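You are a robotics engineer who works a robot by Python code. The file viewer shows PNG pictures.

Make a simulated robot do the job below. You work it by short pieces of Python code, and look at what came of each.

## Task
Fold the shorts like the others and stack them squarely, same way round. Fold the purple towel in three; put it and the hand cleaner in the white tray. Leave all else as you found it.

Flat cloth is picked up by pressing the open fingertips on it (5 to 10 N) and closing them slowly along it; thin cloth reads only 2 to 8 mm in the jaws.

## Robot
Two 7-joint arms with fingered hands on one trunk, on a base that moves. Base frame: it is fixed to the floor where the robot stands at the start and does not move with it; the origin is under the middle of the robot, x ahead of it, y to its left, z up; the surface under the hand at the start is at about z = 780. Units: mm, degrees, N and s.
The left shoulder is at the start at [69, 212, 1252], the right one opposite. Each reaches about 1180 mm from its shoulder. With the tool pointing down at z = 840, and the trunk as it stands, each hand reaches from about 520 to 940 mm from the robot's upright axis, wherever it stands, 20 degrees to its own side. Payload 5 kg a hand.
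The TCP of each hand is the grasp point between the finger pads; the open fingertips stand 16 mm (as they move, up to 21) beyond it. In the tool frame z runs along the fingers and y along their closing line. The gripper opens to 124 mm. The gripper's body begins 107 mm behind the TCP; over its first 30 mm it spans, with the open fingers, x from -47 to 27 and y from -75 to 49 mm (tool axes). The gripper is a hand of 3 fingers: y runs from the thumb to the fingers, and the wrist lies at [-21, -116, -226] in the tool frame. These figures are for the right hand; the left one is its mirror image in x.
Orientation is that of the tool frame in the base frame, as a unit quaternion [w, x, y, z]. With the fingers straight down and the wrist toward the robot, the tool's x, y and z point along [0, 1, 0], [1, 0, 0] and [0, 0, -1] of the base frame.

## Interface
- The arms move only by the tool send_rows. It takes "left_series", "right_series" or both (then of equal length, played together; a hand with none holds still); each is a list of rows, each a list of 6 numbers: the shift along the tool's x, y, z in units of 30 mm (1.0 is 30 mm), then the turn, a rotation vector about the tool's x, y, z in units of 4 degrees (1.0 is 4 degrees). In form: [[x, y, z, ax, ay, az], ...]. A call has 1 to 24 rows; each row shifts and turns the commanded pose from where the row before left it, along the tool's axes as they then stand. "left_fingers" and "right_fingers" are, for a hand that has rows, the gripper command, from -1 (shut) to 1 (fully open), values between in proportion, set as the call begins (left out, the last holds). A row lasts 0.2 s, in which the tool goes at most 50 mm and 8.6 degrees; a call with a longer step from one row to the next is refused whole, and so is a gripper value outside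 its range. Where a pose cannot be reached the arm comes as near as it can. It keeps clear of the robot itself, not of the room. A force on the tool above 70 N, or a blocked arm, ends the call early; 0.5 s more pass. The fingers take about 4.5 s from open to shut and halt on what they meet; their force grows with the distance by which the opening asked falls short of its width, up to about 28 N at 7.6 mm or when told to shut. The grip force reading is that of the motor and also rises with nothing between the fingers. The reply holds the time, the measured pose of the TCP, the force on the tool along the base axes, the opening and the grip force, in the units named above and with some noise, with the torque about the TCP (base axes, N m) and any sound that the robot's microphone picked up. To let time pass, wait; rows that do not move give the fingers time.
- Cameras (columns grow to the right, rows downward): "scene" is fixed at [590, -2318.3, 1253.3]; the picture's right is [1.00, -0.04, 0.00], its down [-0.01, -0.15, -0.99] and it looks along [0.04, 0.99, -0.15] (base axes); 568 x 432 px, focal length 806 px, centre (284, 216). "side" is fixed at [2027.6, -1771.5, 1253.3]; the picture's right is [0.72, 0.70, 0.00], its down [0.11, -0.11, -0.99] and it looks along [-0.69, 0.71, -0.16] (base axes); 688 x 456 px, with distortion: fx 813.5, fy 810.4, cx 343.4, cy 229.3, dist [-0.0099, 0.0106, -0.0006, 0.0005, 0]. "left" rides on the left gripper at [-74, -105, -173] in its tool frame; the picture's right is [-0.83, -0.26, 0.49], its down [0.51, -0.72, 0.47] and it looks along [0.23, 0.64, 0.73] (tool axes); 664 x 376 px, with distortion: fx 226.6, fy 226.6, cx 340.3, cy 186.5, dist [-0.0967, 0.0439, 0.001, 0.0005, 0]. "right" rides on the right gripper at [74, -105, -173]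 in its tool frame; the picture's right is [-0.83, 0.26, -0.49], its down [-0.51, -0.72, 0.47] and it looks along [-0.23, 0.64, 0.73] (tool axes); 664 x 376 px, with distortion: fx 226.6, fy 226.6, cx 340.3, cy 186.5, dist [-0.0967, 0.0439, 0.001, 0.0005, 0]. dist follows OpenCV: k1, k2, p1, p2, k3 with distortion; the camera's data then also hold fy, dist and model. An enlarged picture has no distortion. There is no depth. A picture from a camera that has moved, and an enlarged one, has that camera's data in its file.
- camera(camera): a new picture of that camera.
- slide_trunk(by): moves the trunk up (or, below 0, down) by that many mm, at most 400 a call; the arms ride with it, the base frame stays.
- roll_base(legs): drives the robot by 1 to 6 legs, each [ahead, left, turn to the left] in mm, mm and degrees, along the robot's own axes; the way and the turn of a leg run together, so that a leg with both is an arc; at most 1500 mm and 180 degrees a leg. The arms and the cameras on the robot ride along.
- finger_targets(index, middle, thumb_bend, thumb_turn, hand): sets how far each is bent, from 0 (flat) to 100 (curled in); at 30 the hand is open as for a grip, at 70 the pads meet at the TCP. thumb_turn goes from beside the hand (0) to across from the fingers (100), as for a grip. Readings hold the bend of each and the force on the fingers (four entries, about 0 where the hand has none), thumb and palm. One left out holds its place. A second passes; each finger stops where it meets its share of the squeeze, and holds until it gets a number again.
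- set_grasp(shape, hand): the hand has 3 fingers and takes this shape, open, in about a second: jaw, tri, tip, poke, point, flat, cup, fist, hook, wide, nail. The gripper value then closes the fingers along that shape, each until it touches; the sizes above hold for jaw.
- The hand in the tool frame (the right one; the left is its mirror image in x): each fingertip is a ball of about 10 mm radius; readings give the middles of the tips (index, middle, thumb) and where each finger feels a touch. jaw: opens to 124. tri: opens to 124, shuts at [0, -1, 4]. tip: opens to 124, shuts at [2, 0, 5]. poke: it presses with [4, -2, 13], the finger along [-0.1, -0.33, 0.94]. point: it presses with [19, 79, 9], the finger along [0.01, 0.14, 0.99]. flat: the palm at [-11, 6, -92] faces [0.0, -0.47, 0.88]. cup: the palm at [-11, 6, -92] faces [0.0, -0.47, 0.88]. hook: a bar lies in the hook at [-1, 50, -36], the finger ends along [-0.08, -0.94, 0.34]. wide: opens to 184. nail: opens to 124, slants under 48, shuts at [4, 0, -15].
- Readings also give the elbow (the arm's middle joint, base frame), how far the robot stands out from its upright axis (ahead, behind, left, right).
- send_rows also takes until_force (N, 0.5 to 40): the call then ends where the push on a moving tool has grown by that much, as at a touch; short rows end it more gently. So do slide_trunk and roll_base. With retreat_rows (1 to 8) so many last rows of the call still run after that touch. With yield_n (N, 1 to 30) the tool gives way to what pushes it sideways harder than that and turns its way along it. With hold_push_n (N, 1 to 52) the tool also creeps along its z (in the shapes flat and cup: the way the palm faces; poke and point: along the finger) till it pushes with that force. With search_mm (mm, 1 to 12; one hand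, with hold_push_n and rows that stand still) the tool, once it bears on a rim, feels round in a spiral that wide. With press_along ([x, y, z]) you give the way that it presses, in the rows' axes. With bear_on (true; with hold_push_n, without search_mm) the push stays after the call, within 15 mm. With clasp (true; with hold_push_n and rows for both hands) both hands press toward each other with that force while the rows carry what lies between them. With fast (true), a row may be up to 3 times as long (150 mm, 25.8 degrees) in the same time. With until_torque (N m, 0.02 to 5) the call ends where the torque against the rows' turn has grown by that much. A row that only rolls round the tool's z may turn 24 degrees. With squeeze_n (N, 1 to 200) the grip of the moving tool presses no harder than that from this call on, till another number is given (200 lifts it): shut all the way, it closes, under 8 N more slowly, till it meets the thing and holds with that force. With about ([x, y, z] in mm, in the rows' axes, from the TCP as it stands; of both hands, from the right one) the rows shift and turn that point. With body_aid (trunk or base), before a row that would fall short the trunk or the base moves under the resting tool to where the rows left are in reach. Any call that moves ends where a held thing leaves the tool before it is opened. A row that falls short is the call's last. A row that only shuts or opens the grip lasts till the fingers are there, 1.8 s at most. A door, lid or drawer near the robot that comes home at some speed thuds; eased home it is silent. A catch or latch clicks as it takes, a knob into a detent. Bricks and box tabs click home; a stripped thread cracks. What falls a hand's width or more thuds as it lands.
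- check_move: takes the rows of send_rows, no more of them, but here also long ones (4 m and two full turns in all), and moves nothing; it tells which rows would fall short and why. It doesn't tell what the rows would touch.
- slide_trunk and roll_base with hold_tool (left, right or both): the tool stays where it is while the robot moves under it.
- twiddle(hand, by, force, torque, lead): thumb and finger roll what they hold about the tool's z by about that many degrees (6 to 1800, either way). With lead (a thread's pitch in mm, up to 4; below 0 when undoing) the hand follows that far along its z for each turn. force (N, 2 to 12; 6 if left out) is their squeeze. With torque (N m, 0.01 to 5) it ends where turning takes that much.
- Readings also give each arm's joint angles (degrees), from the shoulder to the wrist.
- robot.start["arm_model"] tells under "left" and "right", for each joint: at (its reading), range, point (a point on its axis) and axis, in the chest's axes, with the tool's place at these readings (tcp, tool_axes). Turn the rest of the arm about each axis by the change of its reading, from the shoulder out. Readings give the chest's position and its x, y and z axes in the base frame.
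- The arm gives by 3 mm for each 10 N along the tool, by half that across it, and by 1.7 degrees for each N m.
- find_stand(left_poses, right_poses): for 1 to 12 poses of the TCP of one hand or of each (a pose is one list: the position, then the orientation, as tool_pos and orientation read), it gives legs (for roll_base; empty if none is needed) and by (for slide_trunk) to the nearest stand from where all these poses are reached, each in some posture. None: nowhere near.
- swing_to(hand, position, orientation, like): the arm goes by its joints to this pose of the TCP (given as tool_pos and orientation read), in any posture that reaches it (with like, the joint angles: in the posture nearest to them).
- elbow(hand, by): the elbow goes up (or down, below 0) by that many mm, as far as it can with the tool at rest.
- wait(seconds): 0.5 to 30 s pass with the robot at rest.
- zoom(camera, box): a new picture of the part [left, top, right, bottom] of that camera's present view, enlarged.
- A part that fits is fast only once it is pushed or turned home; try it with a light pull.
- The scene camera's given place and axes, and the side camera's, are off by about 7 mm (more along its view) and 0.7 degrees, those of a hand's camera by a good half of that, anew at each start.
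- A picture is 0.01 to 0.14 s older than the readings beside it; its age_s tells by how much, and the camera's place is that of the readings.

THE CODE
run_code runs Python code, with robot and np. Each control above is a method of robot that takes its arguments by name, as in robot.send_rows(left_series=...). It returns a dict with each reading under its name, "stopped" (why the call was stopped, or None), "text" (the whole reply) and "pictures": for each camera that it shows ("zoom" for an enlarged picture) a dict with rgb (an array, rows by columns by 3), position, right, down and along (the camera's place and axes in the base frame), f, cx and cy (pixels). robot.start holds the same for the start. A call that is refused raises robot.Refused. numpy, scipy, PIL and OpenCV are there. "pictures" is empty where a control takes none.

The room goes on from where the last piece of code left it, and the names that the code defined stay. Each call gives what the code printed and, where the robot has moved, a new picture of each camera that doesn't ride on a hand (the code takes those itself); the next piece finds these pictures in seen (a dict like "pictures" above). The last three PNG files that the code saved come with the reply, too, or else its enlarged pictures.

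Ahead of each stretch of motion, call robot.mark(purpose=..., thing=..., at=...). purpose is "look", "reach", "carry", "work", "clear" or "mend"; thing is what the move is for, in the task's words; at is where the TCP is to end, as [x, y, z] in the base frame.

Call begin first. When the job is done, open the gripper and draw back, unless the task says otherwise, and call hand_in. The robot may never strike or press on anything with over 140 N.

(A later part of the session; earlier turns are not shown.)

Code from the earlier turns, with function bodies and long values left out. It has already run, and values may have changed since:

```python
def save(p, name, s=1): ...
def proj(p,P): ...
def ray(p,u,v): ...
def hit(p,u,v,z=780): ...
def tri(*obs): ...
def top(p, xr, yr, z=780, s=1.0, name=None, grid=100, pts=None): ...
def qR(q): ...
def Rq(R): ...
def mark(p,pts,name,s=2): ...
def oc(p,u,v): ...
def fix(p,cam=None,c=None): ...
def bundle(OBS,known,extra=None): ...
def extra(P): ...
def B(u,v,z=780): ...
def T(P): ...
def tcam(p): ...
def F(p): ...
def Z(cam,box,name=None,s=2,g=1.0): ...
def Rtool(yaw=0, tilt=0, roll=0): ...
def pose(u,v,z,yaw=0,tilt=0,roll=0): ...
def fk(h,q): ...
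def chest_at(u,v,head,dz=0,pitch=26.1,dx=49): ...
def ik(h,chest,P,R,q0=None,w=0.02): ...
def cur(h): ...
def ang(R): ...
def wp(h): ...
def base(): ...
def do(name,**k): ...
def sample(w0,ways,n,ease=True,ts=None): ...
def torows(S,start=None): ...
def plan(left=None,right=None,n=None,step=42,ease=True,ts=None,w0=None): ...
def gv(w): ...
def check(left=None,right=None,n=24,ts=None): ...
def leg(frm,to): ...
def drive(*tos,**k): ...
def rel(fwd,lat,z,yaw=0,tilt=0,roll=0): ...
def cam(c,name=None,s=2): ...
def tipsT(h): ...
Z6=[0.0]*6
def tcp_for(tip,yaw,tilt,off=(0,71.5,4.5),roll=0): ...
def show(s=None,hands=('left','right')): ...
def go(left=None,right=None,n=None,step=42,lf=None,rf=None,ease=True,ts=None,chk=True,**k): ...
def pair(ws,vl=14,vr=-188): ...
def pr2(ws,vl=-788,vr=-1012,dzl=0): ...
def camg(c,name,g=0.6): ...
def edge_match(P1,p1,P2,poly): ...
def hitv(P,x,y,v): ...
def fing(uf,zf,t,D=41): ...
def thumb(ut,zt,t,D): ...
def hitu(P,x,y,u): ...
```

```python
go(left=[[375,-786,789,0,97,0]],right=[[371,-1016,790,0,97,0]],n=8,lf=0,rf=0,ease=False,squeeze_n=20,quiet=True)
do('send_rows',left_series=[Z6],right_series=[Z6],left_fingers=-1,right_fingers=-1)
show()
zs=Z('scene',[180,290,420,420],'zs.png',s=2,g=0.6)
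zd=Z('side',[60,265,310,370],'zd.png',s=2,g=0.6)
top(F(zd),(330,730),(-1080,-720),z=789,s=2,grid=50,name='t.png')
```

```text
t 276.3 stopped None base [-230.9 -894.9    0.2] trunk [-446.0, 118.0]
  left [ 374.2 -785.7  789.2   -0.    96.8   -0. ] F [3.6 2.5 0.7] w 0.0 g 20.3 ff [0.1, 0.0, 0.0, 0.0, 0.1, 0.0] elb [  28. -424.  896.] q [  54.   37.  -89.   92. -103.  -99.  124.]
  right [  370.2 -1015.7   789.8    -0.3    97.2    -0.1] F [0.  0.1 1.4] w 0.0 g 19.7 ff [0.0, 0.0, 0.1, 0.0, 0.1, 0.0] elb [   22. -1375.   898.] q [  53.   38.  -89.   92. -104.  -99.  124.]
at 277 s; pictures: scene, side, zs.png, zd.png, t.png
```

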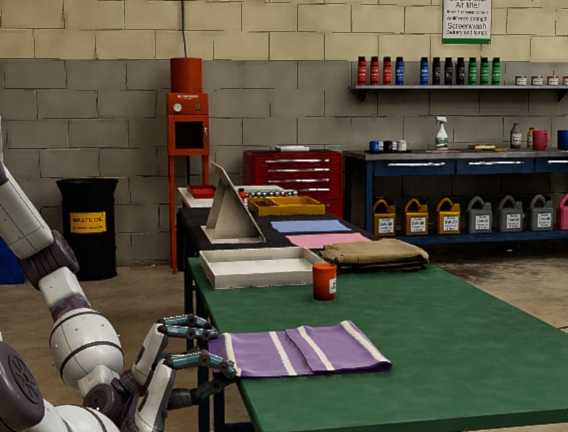

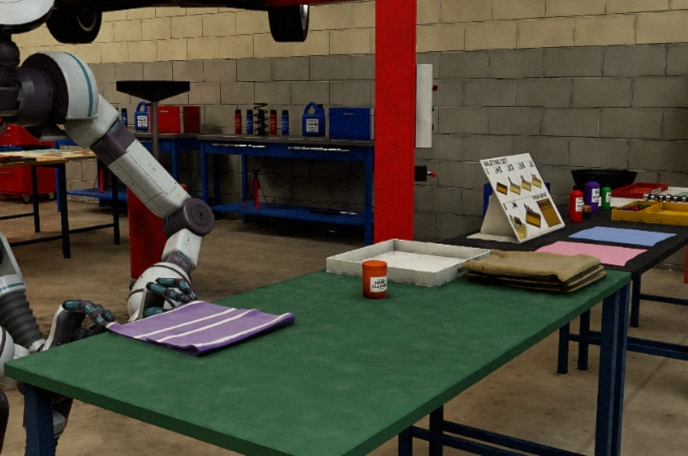

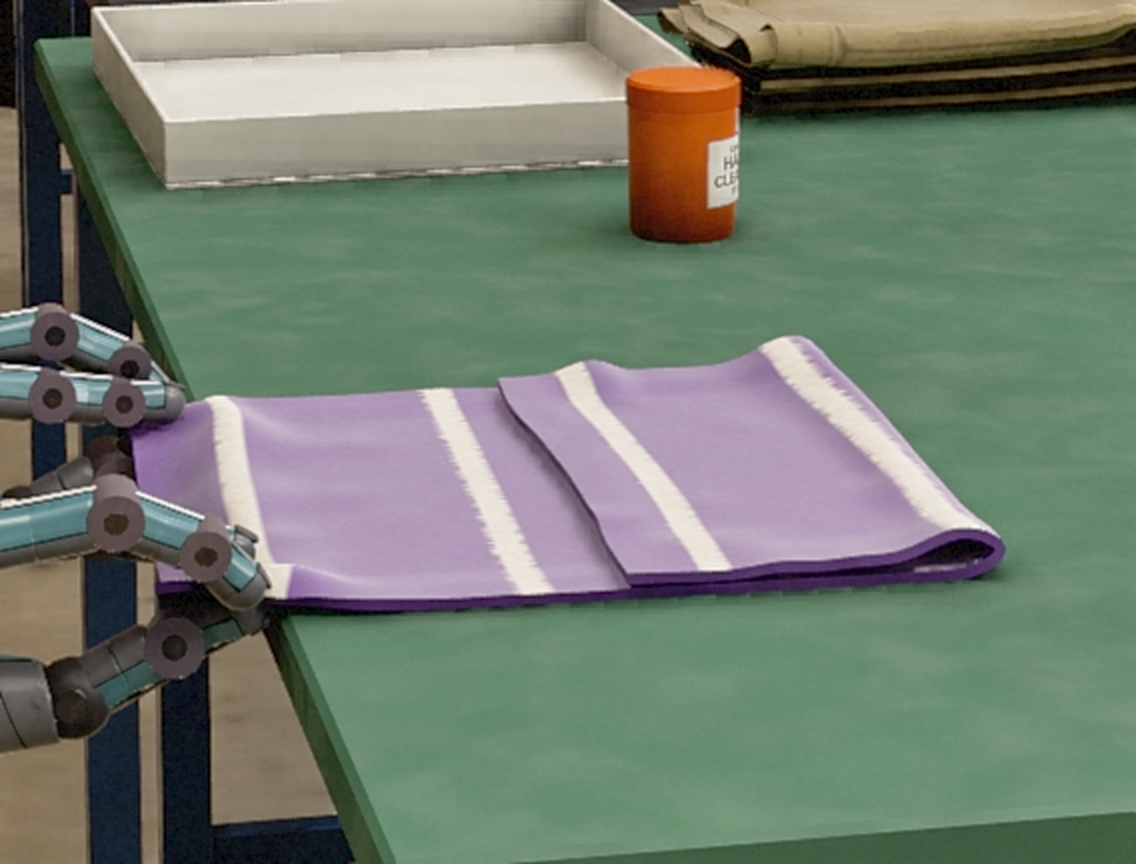

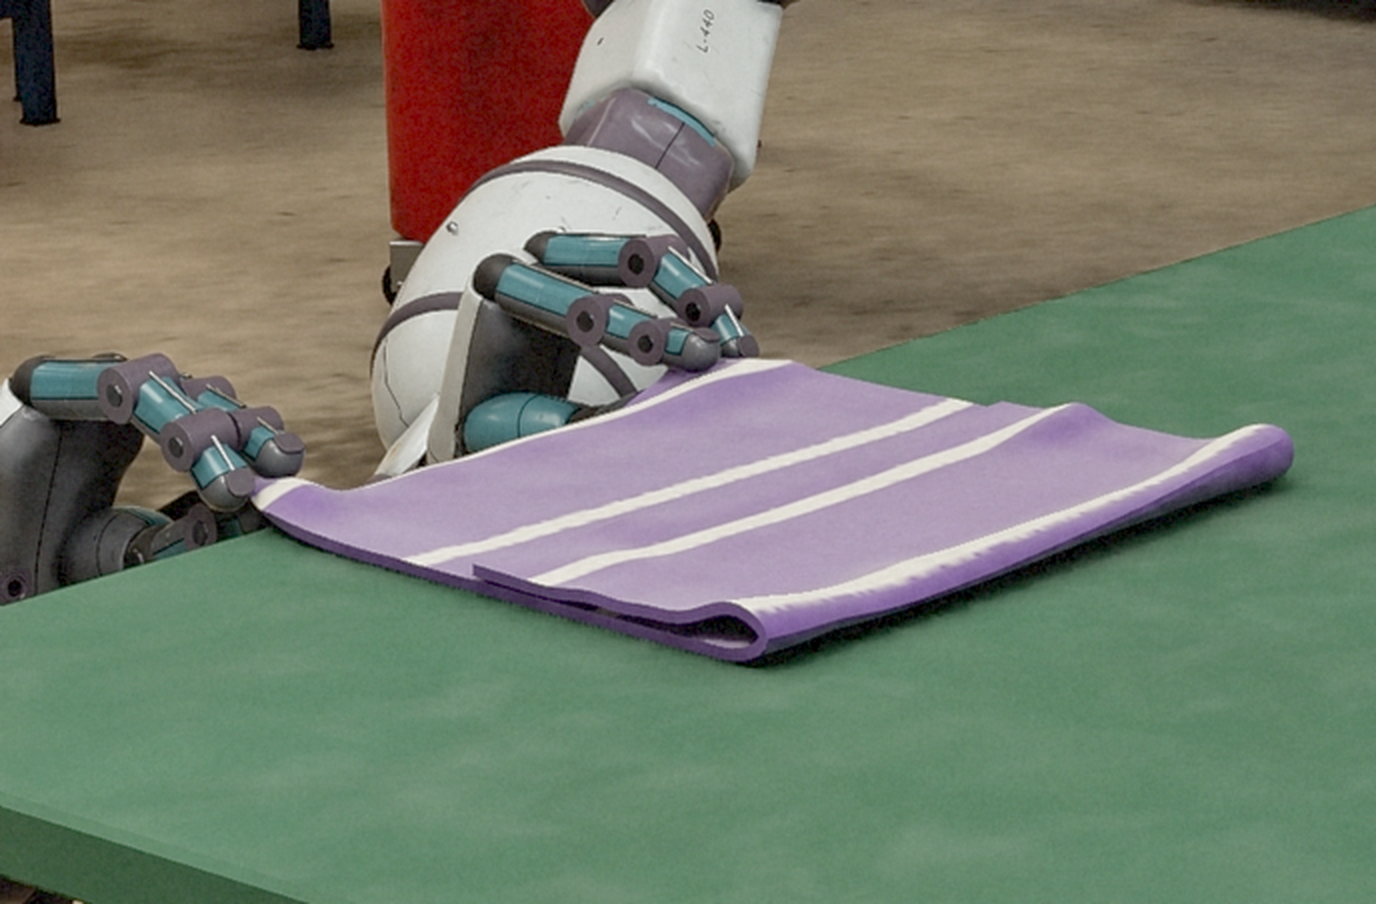

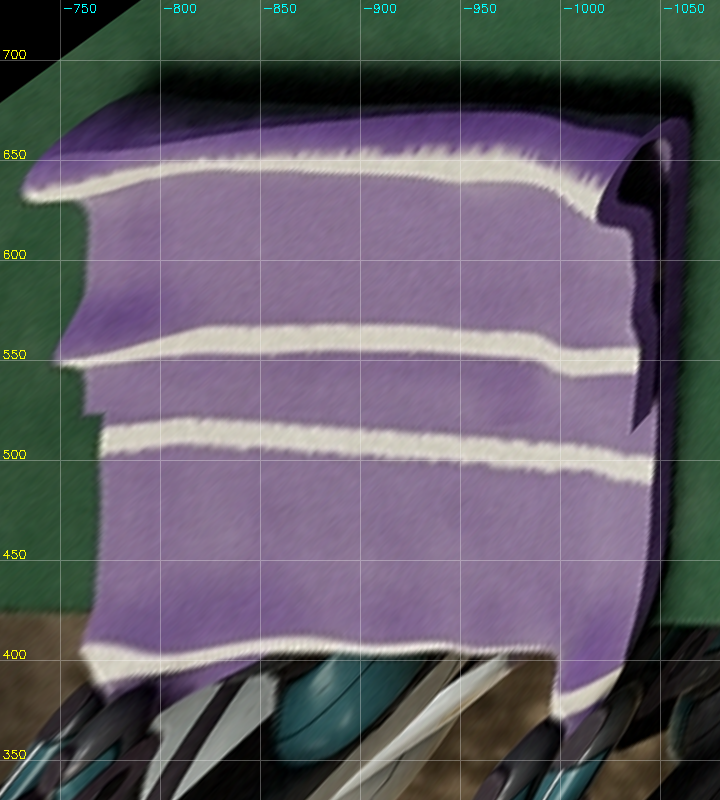

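```python
S=F(zs);D=F(zd)
for nm,s,d in [('R4',(535,593),(415,560)),('Rheld',(627,575),(474,565)),('R1',(714,570),(545,582)),('L4',(436,389),(960,402)),('Lheld',(499,379),(1000,402)),('L1',(572,365),(1060,407)),('L2',(778,340),(1250,426))]:
    X,e=tri((S,s[0]/2,s[1]/2),(D,d[0]/2,d[1]/2)); print(nm,np.round(X),e)
ws=[(385,838,72,0),(425,885,42,-2),(500,911,10,-5),(570,894,-12,-8),(613,858,-25,-9),(630,832,-30,-10)]
Lw=[[u+d,-786+dv,z,0,t,0] for (u,z,t,dv),d in zip(ws,[4,5,8,10,11,12])];Rw=[[u,-1016+dv,z,0,t,0] for u,z,t,dv in ws]
print(str(check(left=Lw[:3],right=Rw[:3])).split('\n')[0]); print(str(check(left=Lw,right=Rw)).split('\n')[0])
```

```text
R4 [  487. -1039.   786.] [0.8, 0.8]
Rheld [  522. -1042.   791.] [0.4, 0.4]
R1 [  556. -1041.   790.] [0.6, 0.6]
L4 [ 504. -766.  787.] [0.0, 0.0]
Lheld [ 531. -773.  792.] [0.3, 0.3]
L1 [ 564. -775.  796.] [0.5, 0.5]
L2 [ 660. -775.  802.] [0.1, 0.1]
every row is in reach
every row is in reach
at 277 s; pictures: scene, side
```

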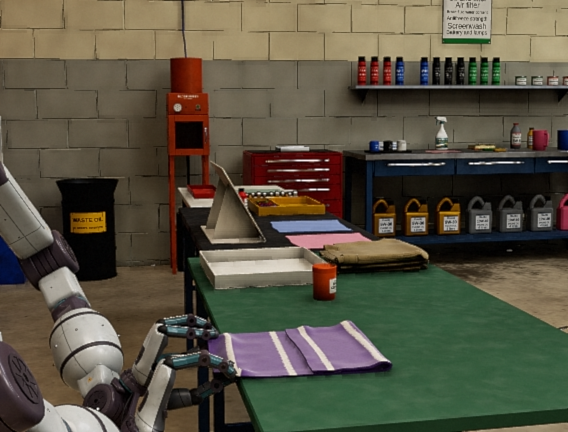

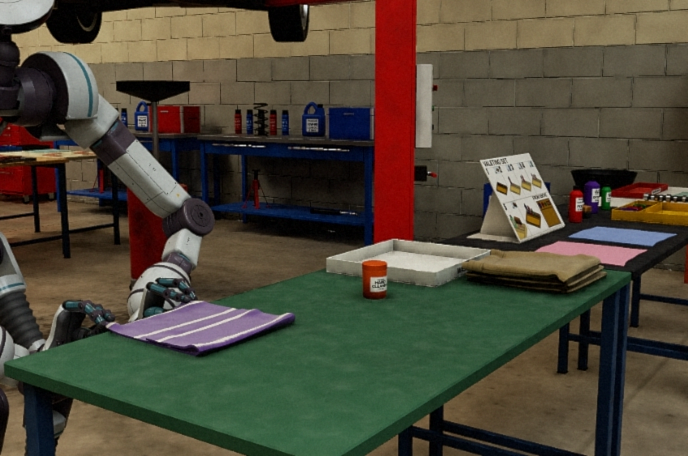

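```python
ws=[(385,840,72,0),(427,888,42,-2),(503,916,10,-5),(576,899,-12,-8),(618,863,-25,-9),(635,834,-30,-10)]
Lw=[[u+d,-786+dv,z,0,t,0] for (u,z,t,dv),d in zip(ws,[4,5,8,9,10,10])];Rw=[[u,-1016+dv,z,0,t,0] for u,z,t,dv in ws]
robot.mark(purpose='work',thing='purple towel, second fold',at=list(B(640,-910,834)))
go(left=Lw,right=Rw,n=24,ease=False,ts=None)
zs=Z('scene',[240,280,440,410],'zs.png',s=2,g=0.6)
zd=Z('side',[100,265,330,375],'zd.png',s=2,g=0.6)
pr_=camg('right','r.png',0.7)
```

```text
t 283.0 stopped None base [-231.  -894.8    0.2] trunk [-446.0, 118.0]
  left [ 646.2 -796.3  834.4    0.2  -29.6    0. ] F [-2.   0.3 -0.5] w 0.0 g 19.7 ff [0.1, 0.0, 0.0, 0.0, 0.0, 0.1] elb [ 274. -552. 1094.] q [ 94.  20. -68.  59.  61. -85.  35.]
  right [  636.9 -1025.9   834.5    -0.    -29.9    -0. ] F [-0.4  0.1 -0.2] w 0.0 g 20.2 ff [0.0, 0.0, 0.0, 0.1, 0.1, 0.0] elb [  266. -1269.  1096.] q [ 94.  24. -68.  62.  63. -85.  34.]
at 283 s; pictures: scene, side, zs.png, zd.png, r.png
```

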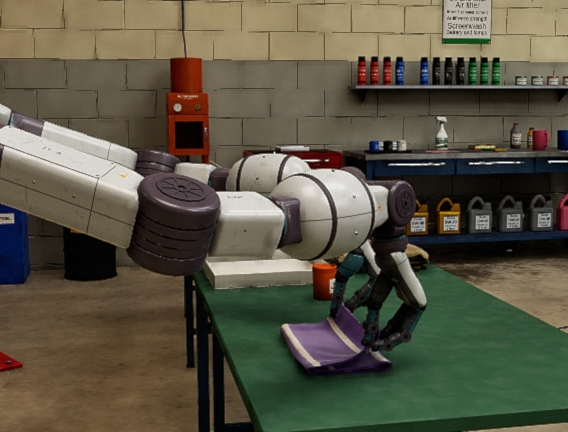

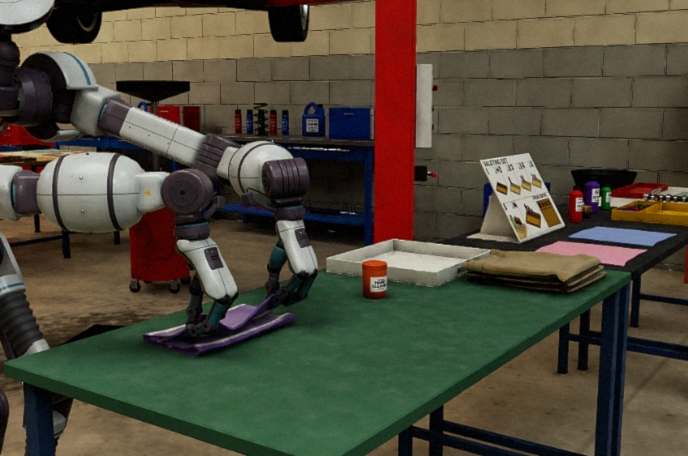

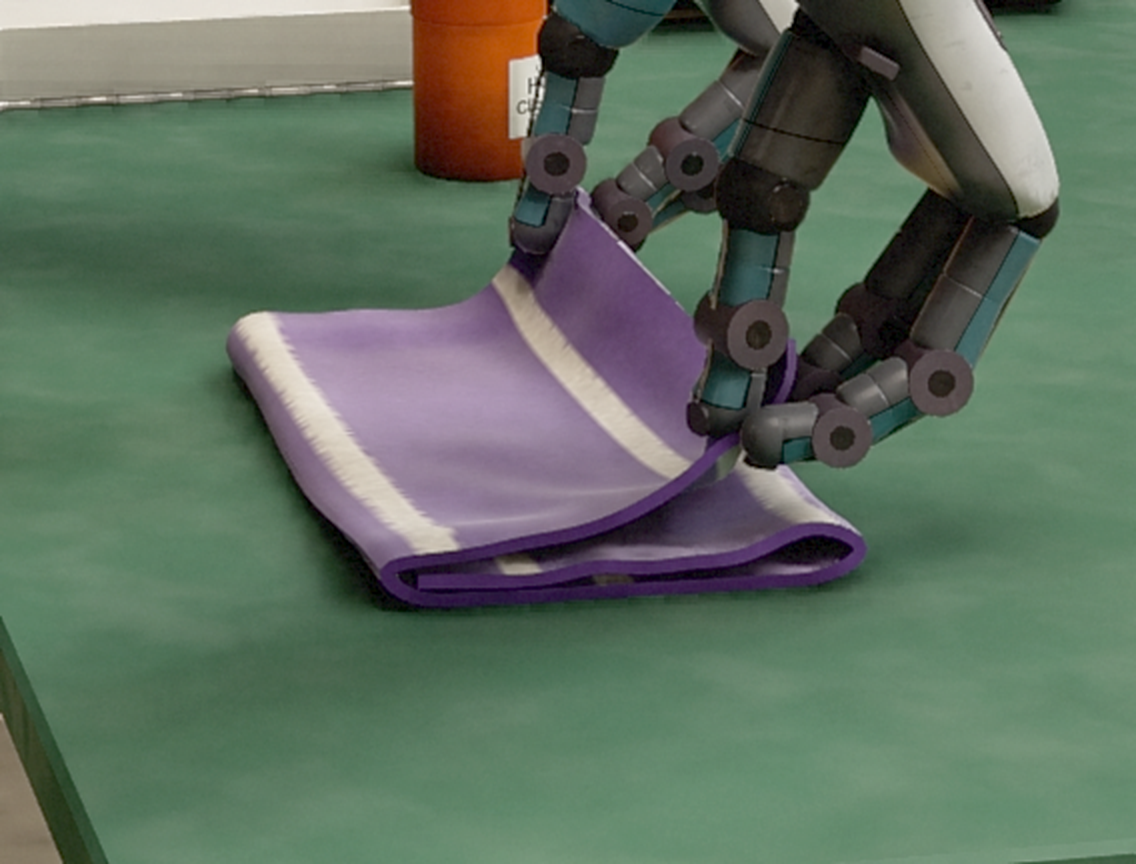

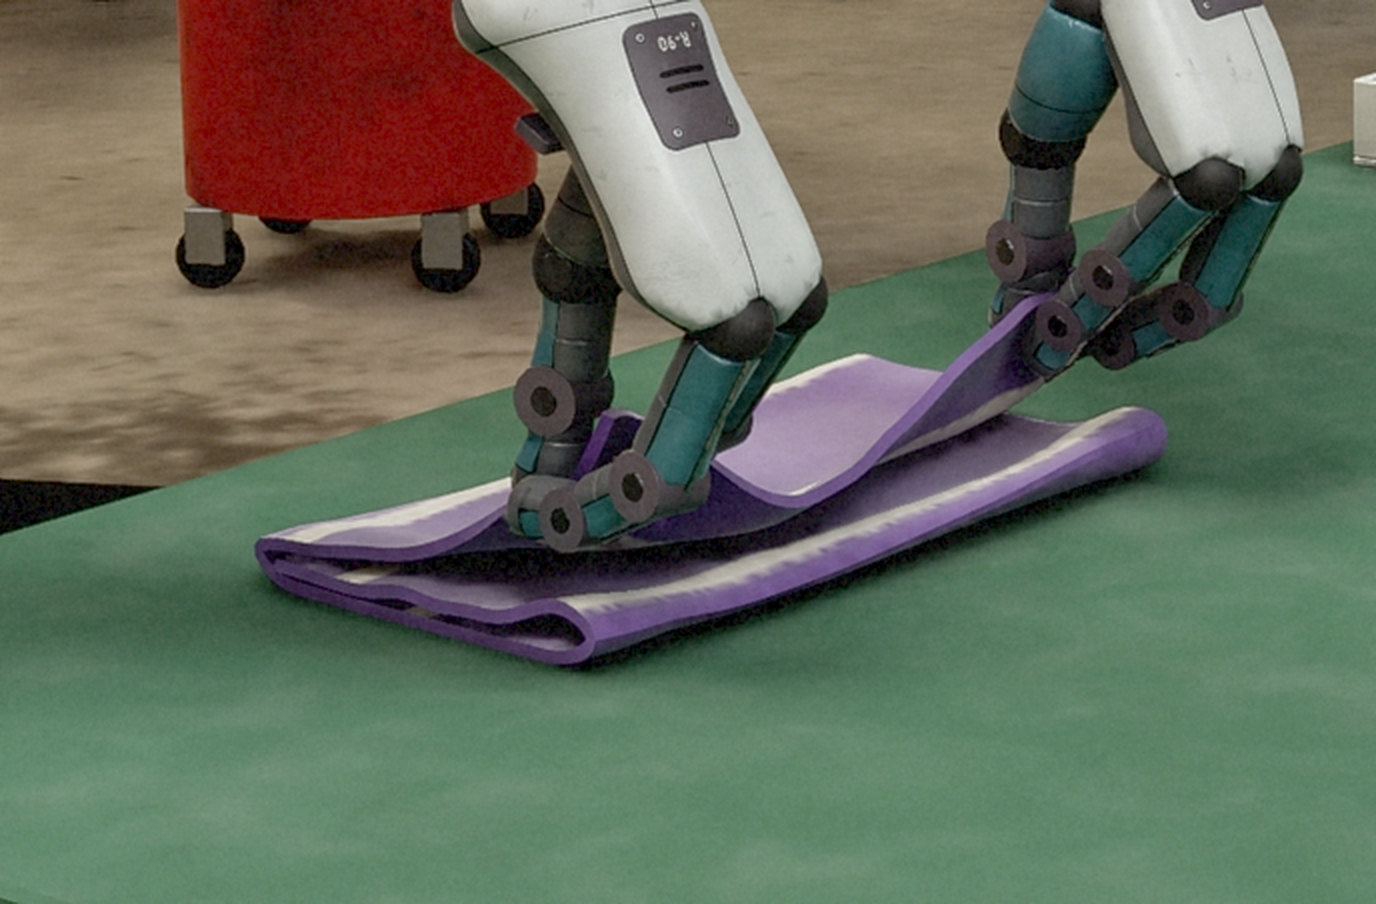

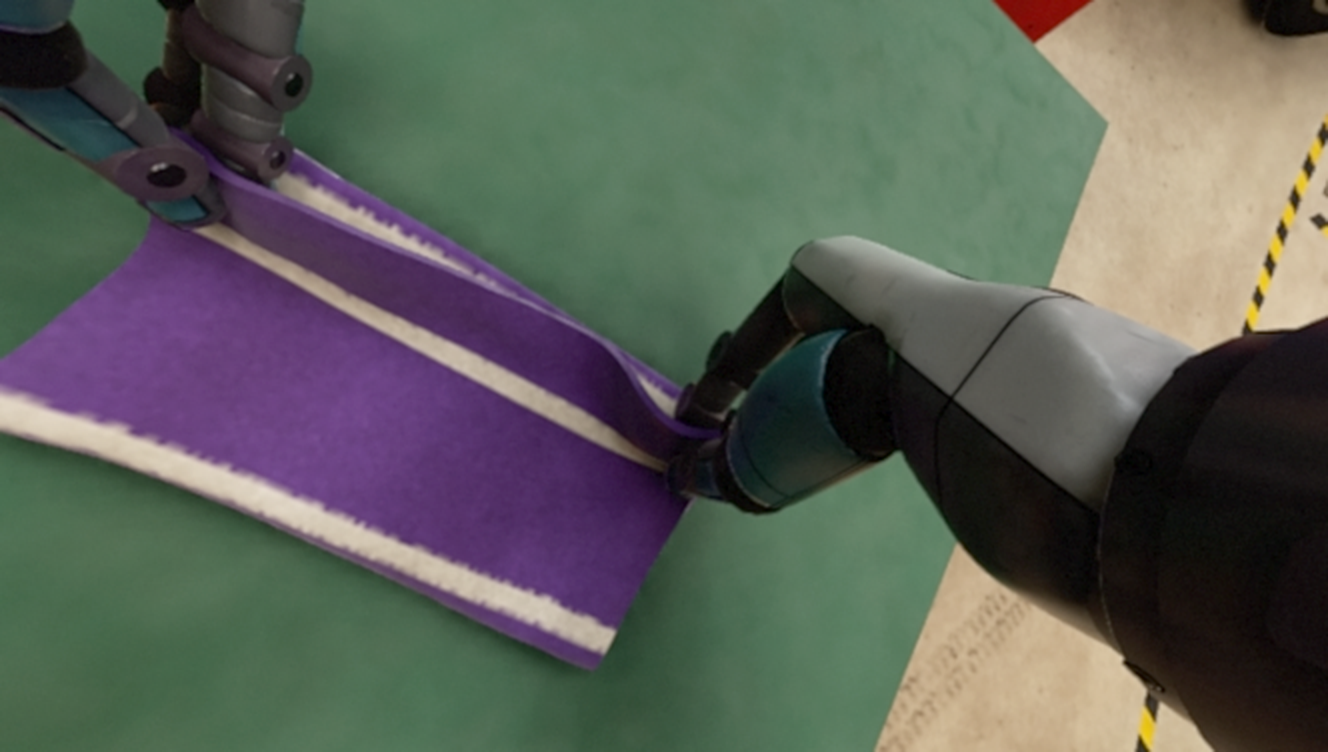

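```python
S=F(zs);D=F(zd);Rr=F(pr_);pl=camg('left','l.png',0.7);L=F(pl)
print('R s4 top',tri((S,437/2,551/2),(Rr,610/2,640/2)))
print('R s5',edge_match(S,(675,474),Rr,[(690,500),(660,545)]))
print('R fold1 s2',tri((S,835/2,520/2),(D,575/2,604/2)))
print('L s4 top',tri((S,256/2,314/2),(D,860/2,356/2)))
print('L s5',edge_match(S,(504,272),Rr,[(152,218),(140,250)]))
top(L,(480,720),(-1080,-720),z=797,s=2.5,grid=50,name='t.png')
top(Rr,(480,720),(-1080,-720),z=797,s=2.5,grid=50,name='t2.png')
```

```text
R s4 top (array([  530.18280535, -1046.87261862,   800.44067718]), [1.4, 1.4])
R s5 (array([  607.5, -1042.6,   819. ]), [0.0, 0.0], array([678., 518.]))
R fold1 s2 (array([  659.36601817, -1047.09867321,   801.89779479]), [0.1, 0.1])
L s4 top (array([ 531.90571932, -766.19874215,  801.23700183]), [0.1, 0.1])
L s5 (array([ 620.4, -782.8,  817.3]), [2.4, 2.4], array([152., 218.]))
at 283 s; pictures: l.png, t.png, t2.png
```

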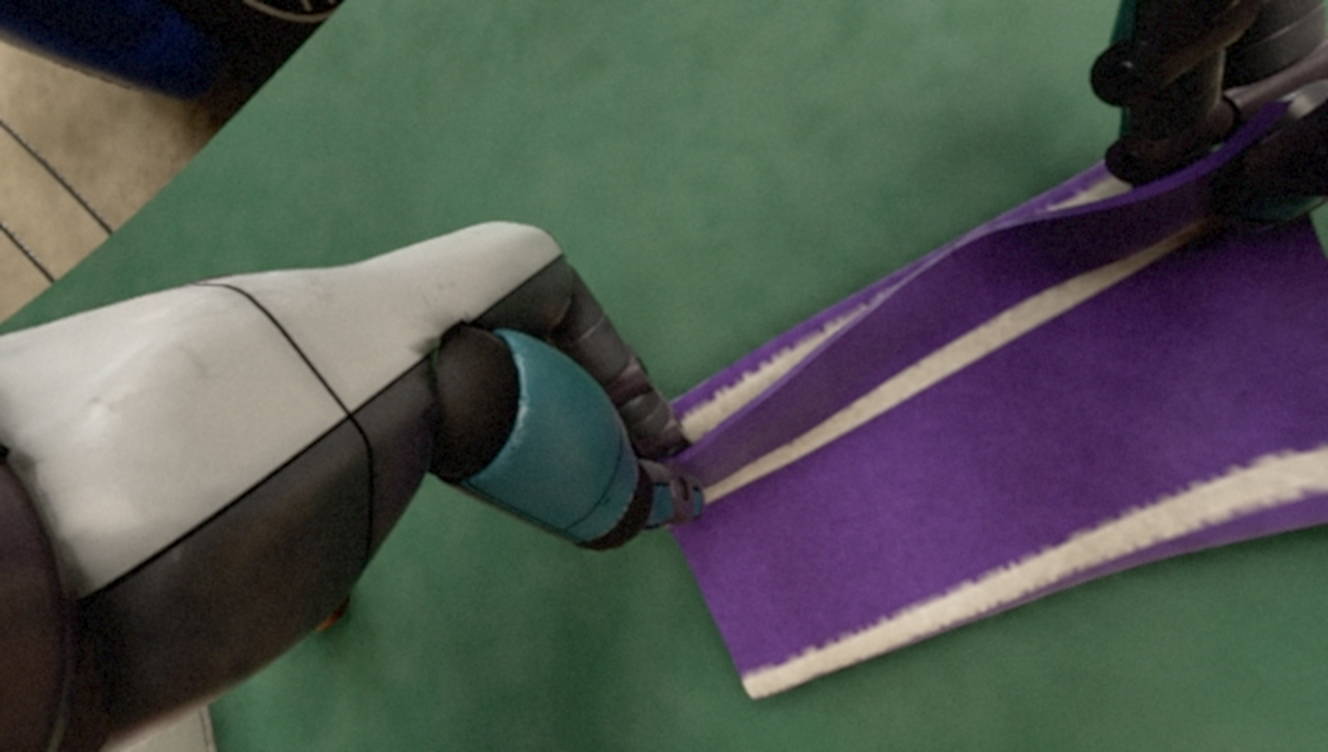

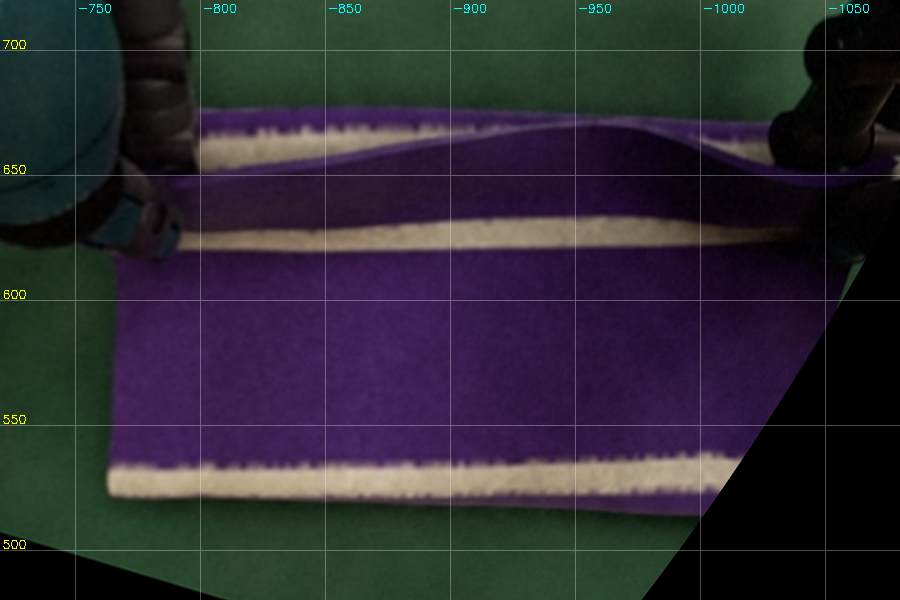

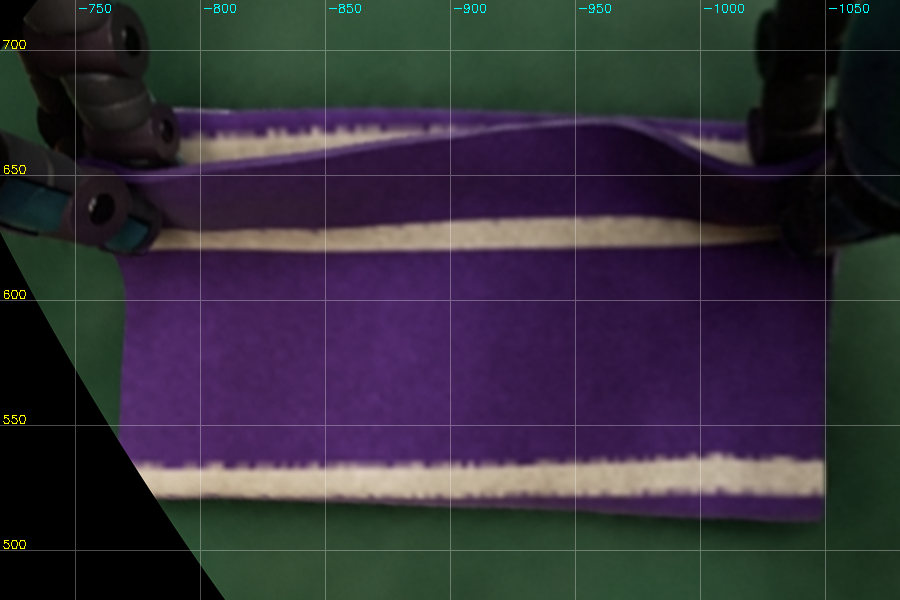

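```python
robot.mark(purpose='clear',thing='purple towel',at=list(B(700,-911,865)))
do('send_rows',left_series=[Z6]*2,right_series=[Z6]*2,left_fingers=gv(22),right_fingers=gv(22))
go(left=[[662,-796,837,0,-28,0],[695,-797,838,0,-22,0],[712,-800,865,0,-14,0]],right=[[653,-1026,837,0,-28,0],[688,-1025,838,0,-22,0],[705,-1022,865,0,-14,0]],n=9,lf=30,rf=30)
zs=Z('scene',[240,280,440,410],'zs.png',s=2,g=0.6)
zd=Z('side',[100,265,330,375],'zd.png',s=2,g=0.6)
pr_=camg('right','r.png',0.7)
```

```text
t 287.4 stopped None base [-231.  -894.9    0.2] trunk [-446.0, 118.0]
  left [ 711.9 -799.8  865.4   -0.   -14.     0.1] F [-0.7  0.1 -0.2] w 29.1 g 0.1 ff [0.0, 0.1, 0.1, 0.1, 0.0, 0.0] elb [ 276. -547. 1102.] q [ 95.  20. -67.  61.  52. -75.  37.]
  right [  705.3 -1022.    864.8     0.1   -13.9     0.2] F [-0.4 -0.  -0.6] w 29.1 g 0.0 ff [0.1, 0.1, 0.0, 0.1, 0.0, 0.1] elb [  269. -1274.  1107.] q [ 96.  24. -69.  64.  54. -74.  37.]
at 287 s; pictures: scene, side, zs.png, zd.png, r.png
```

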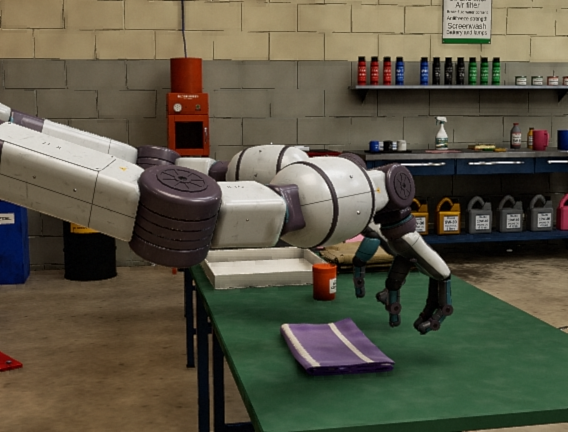

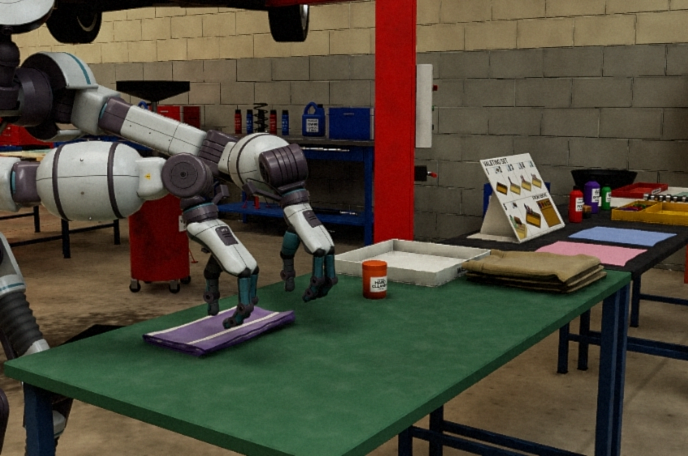

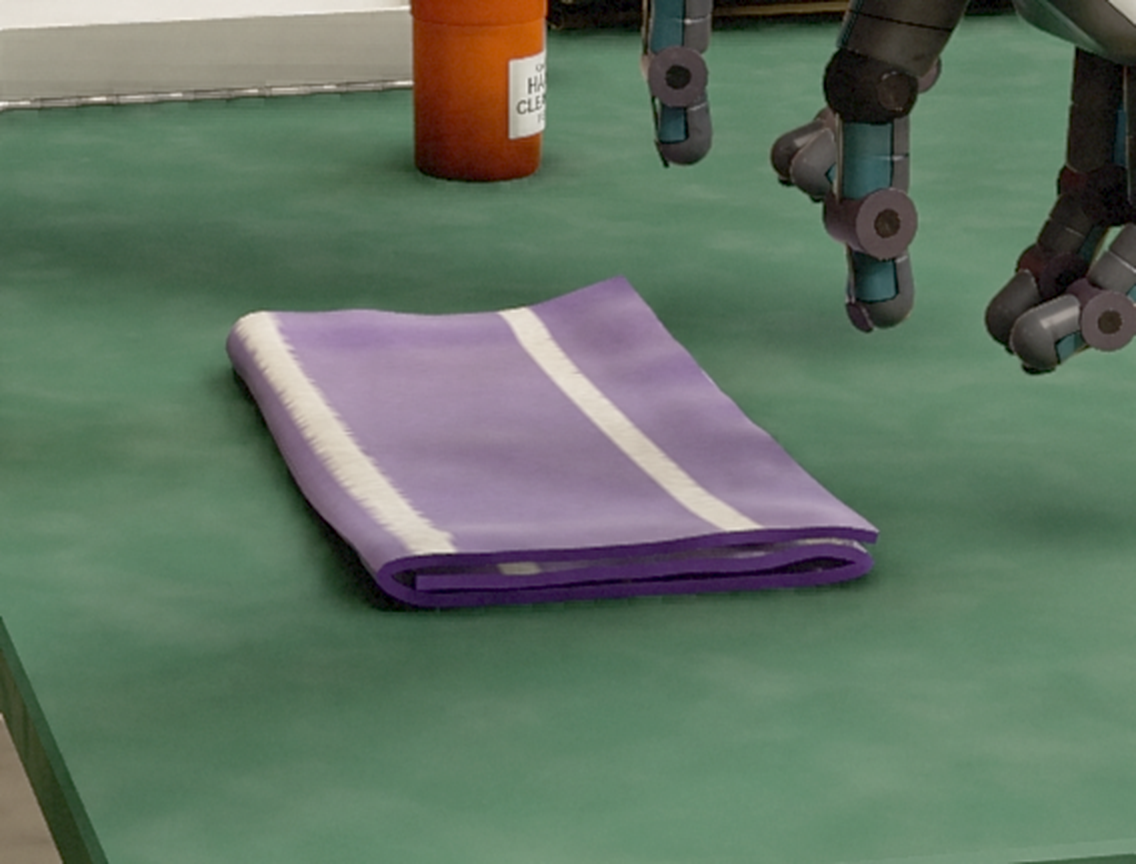

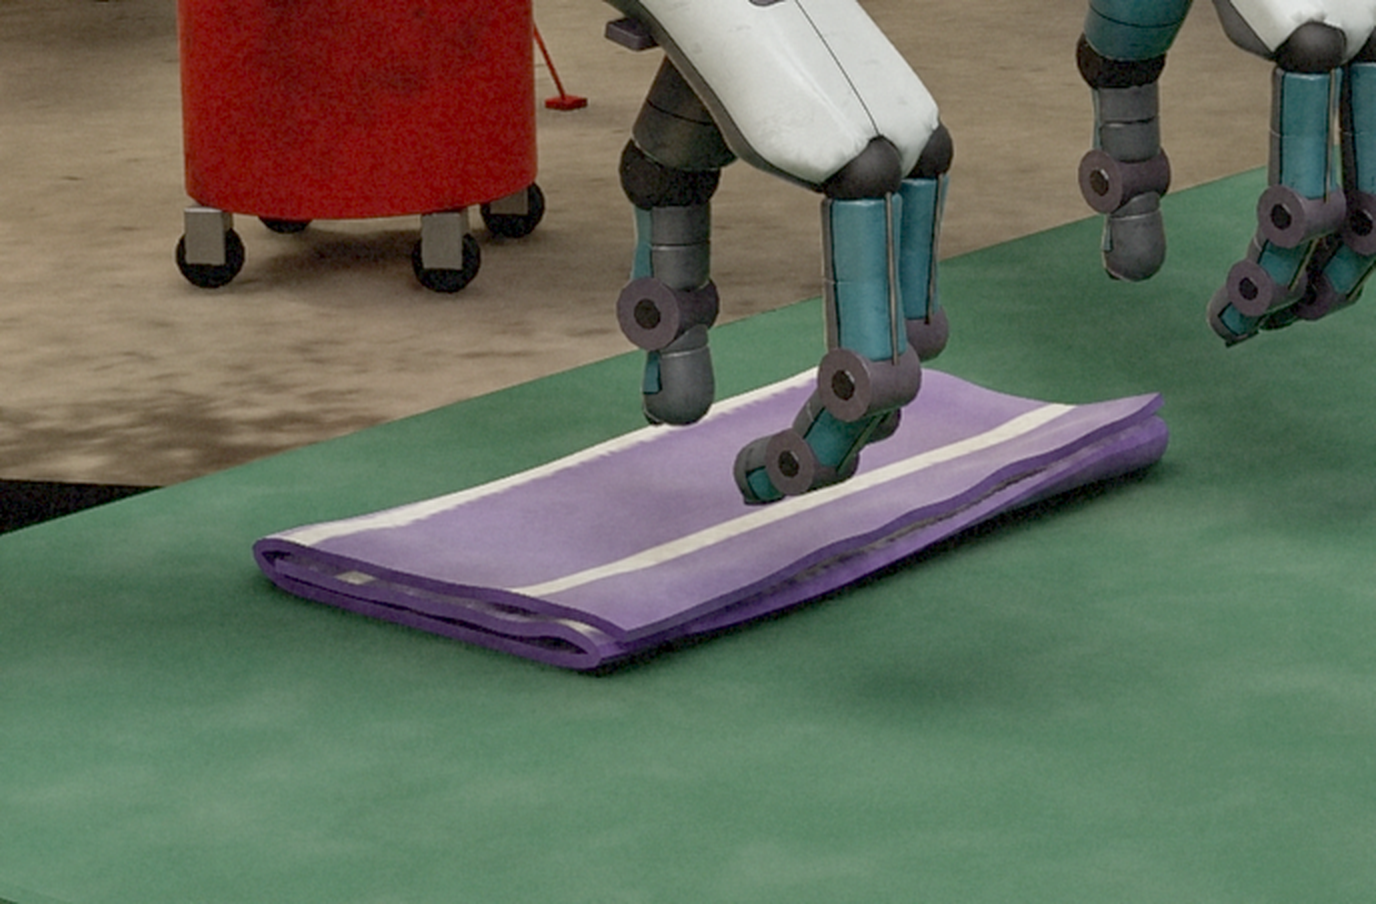

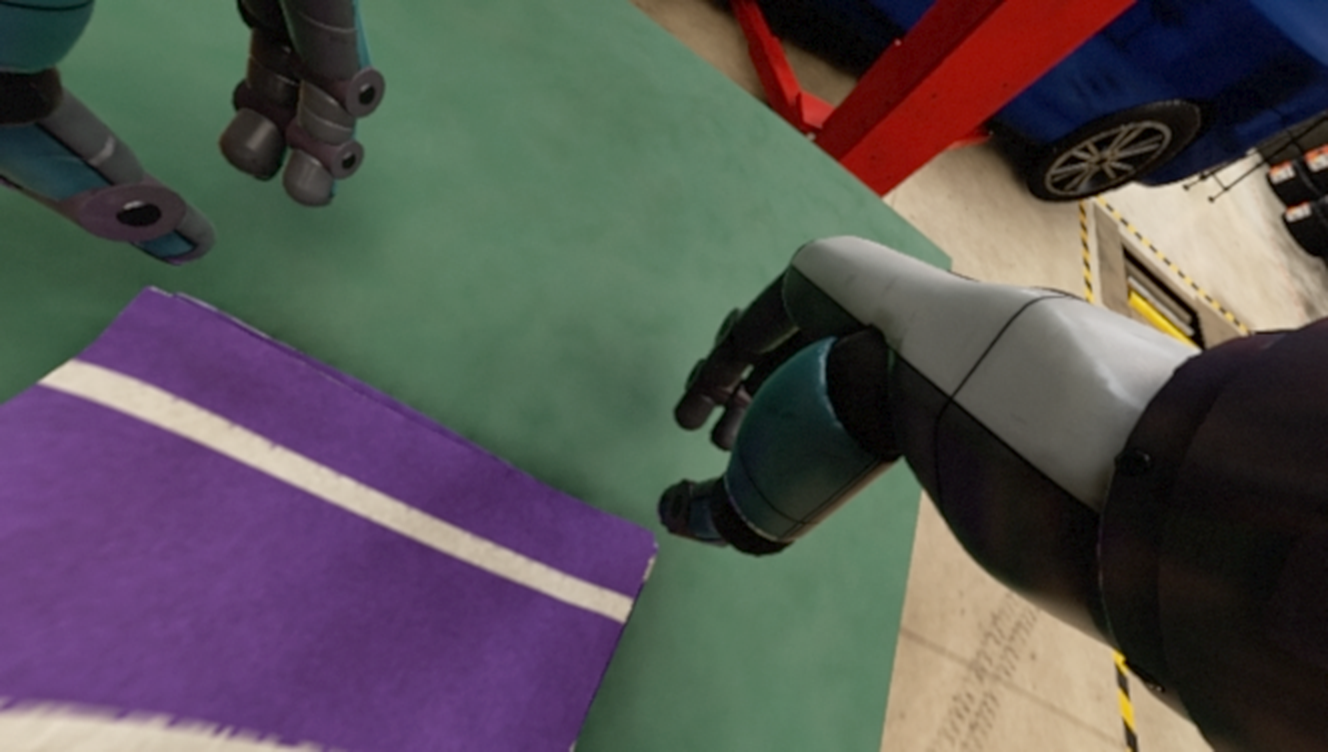

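```python
robot.mark(purpose='reach',thing='folded purple towel',at=list(B(573,-908,815)))
go(left=[[650,-806,872,0,-7,0],[590,-811,855,0,0,0],[577,-811,822,0,0,0]],right=[[643,-1014,872,0,-7,0],[583,-1005,855,0,0,0],[570,-1005,822,0,0,0]],n=10,lf=60,rf=60)
do('send_rows',left_series=[Z6]*5,right_series=[Z6]*5,hold_push_n=8)
show();print(np.round(tipsT('left'),1),np.round(tipsT('right'),1))
zs=Z('scene',[240,280,440,410],'zs.png',s=2,g=0.6)
pr_=camg('right','r.png',0.7)
```

```text
t 289.8 stopped None base [-231.  -894.8    0.2] trunk [-446.0, 118.0]
  left [ 576.2 -810.8  821.8    0.1   -0.2   -0.1] F [0.2 0.1 0.5] w 57.9 g 0.0 ff [0.0, 0.1, 0.0, 0.0, 0.0, 0.0] elb [ 195. -435. 1046.] q [ 84.  35. -71.  98.  33. -73.  62.]
  right [  568.9 -1004.4   821.3    -0.2    -0.2     0.3] F [-0.2 -0.1 -0.1] w 57.6 g 0.1 ff [0.0, 0.1, 0.1, 0.1, 0.0, 0.0] elb [  185. -1378.  1052.] q [ 84.  38. -72. 100.  34. -72.  62.]
t 291.4 stopped None base [-230.9 -894.9    0.2] trunk [-446.0, 118.0]
  left [ 576.4 -811.2  807.3    0.1   -0.2   -0.1] F [0.9 0.3 2.8] w 57.9 g 0.0 ff [0.1, 0.1, 0.0, 0.0, 0.0, 0.0] elb [ 193. -437. 1039.] q [ 83.  35. -72.  97.  32. -72.  62.]
  right [  569.2 -1004.7   806.6    -0.1     0.      0.2] F [ 0.4 -0.2  2.3] w 58.9 g 0.0 ff [0.0, 0.0, 0.0, 0.0, 0.0, 0.0] elb [  182. -1377.  1045.] q [ 83.  38. -72.  99.  32. -71.  62.]
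[[ 615.  -819.   802.5]
 [ 615.3 -794.8  802. ]
 [ 536.2 -810.9  804.7]] [[  609.1  -997.    801.6]
 [  609.1 -1021.2   801.3]
 [  528.8 -1004.8   803.5]]
at 291 s; pictures: scene, side, zs.png, r.png
```

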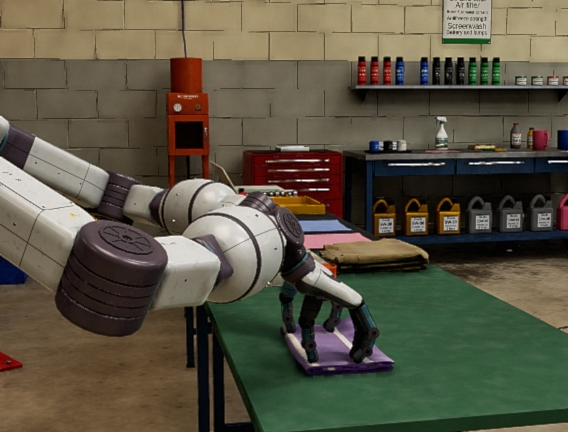

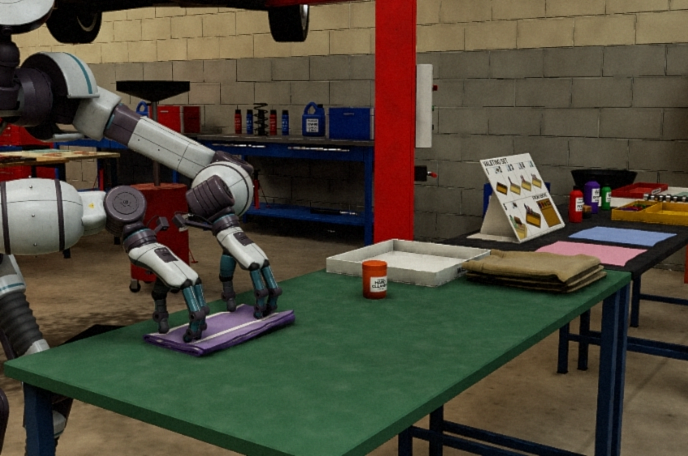

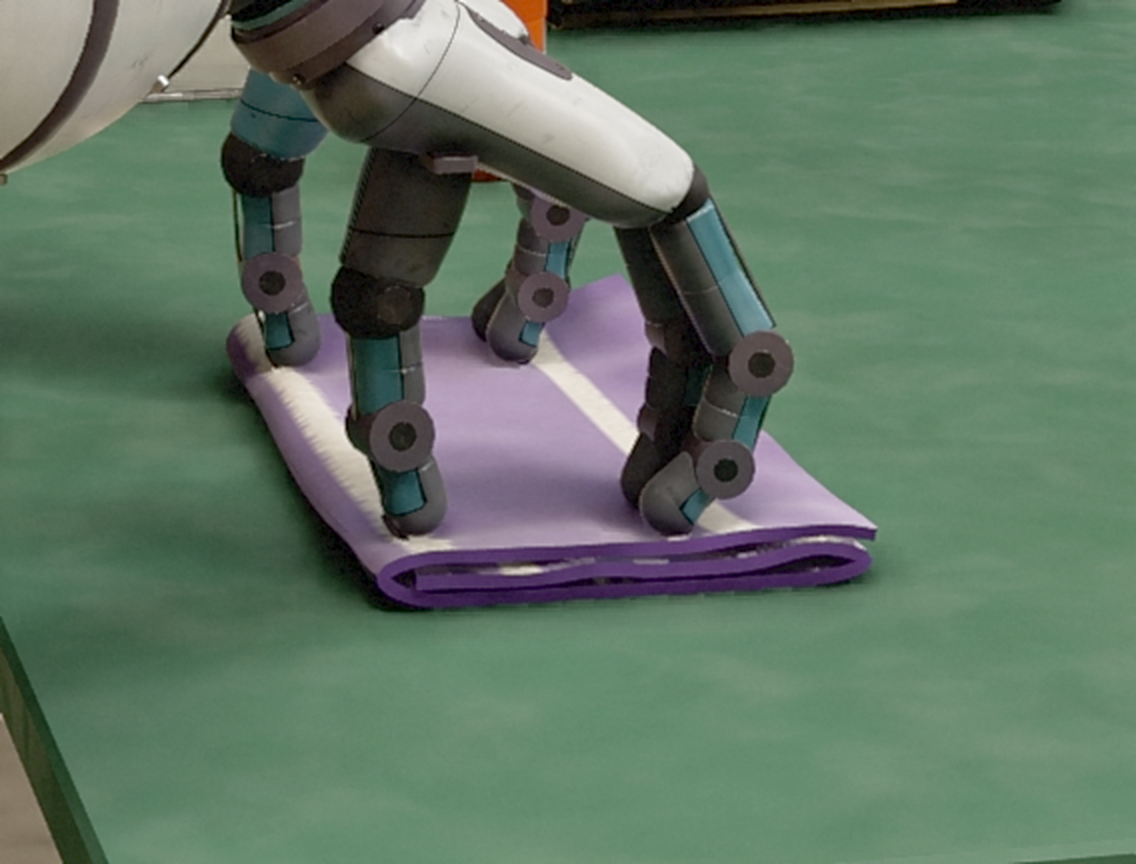

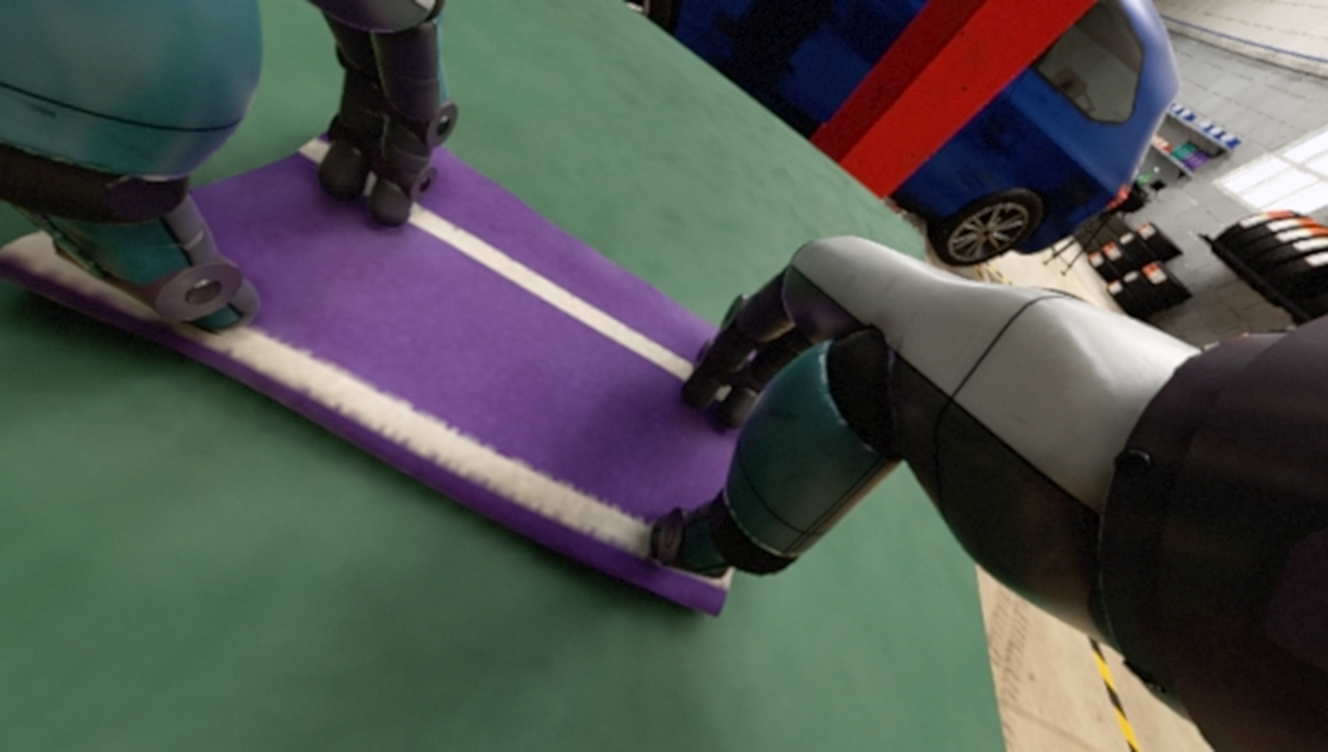

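```python
robot.mark(purpose='reach',thing='folded purple towel',at=list(B(573,-908,806)))
go(left=[[576.5,-811,806,0,2,0]],right=[[569.5,-1005,805.5,0,2,0]],n=3,hold_push_n=8,quiet=True)
do('send_rows',left_series=[Z6]*12,right_series=[Z6]*12,hold_push_n=8,left_fingers=-1,right_fingers=-1,squeeze_n=22)
show();print(np.round(tipsT('left'),1),np.round(tipsT('right'),1))
zs=Z('scene',[260,290,420,400],'zs.png',s=2,g=0.6)
zd=Z('side',[100,265,330,375],'zd.png',s=2,g=0.6)
pr_=camg('right','r.png',0.7)
```

```text
t 297.7 stopped None base [-231.  -894.8    0.2] trunk [-446.0, 118.0]
  left [ 575.7 -811.8  805.6   -0.2    2.3   -0.2] F [ 1.  -1.4  8.4] w 0.0 g 22.5 ff [0.1, 0.0, 0.0, 0.0, 0.1, 0.1] elb [ 188. -434. 1034.] q [ 82.  36. -72.  98.  29. -71.  63.]
  right [  569.  -1004.9   805.5    -0.1     1.7    -0.1] F [-0.7  1.6  7.8] w 0.0 g 22.0 ff [0.1, 0.1, 0.0, 0.1, 0.0, 0.1] elb [  178. -1377.  1041.] q [ 82.  38. -72.  99.  30. -70.  63.]
[[ 579.5 -818.2  800.8]
 [ 580.6 -797.4  801.2]
 [ 552.9 -811.2  800.5]] [[  571.7  -995.5   800.5]
 [  574.2 -1021.3   801.2]
 [  547.1 -1005.1   800.8]]
at 298 s; pictures: scene, side, zs.png, zd.png, r.png
```

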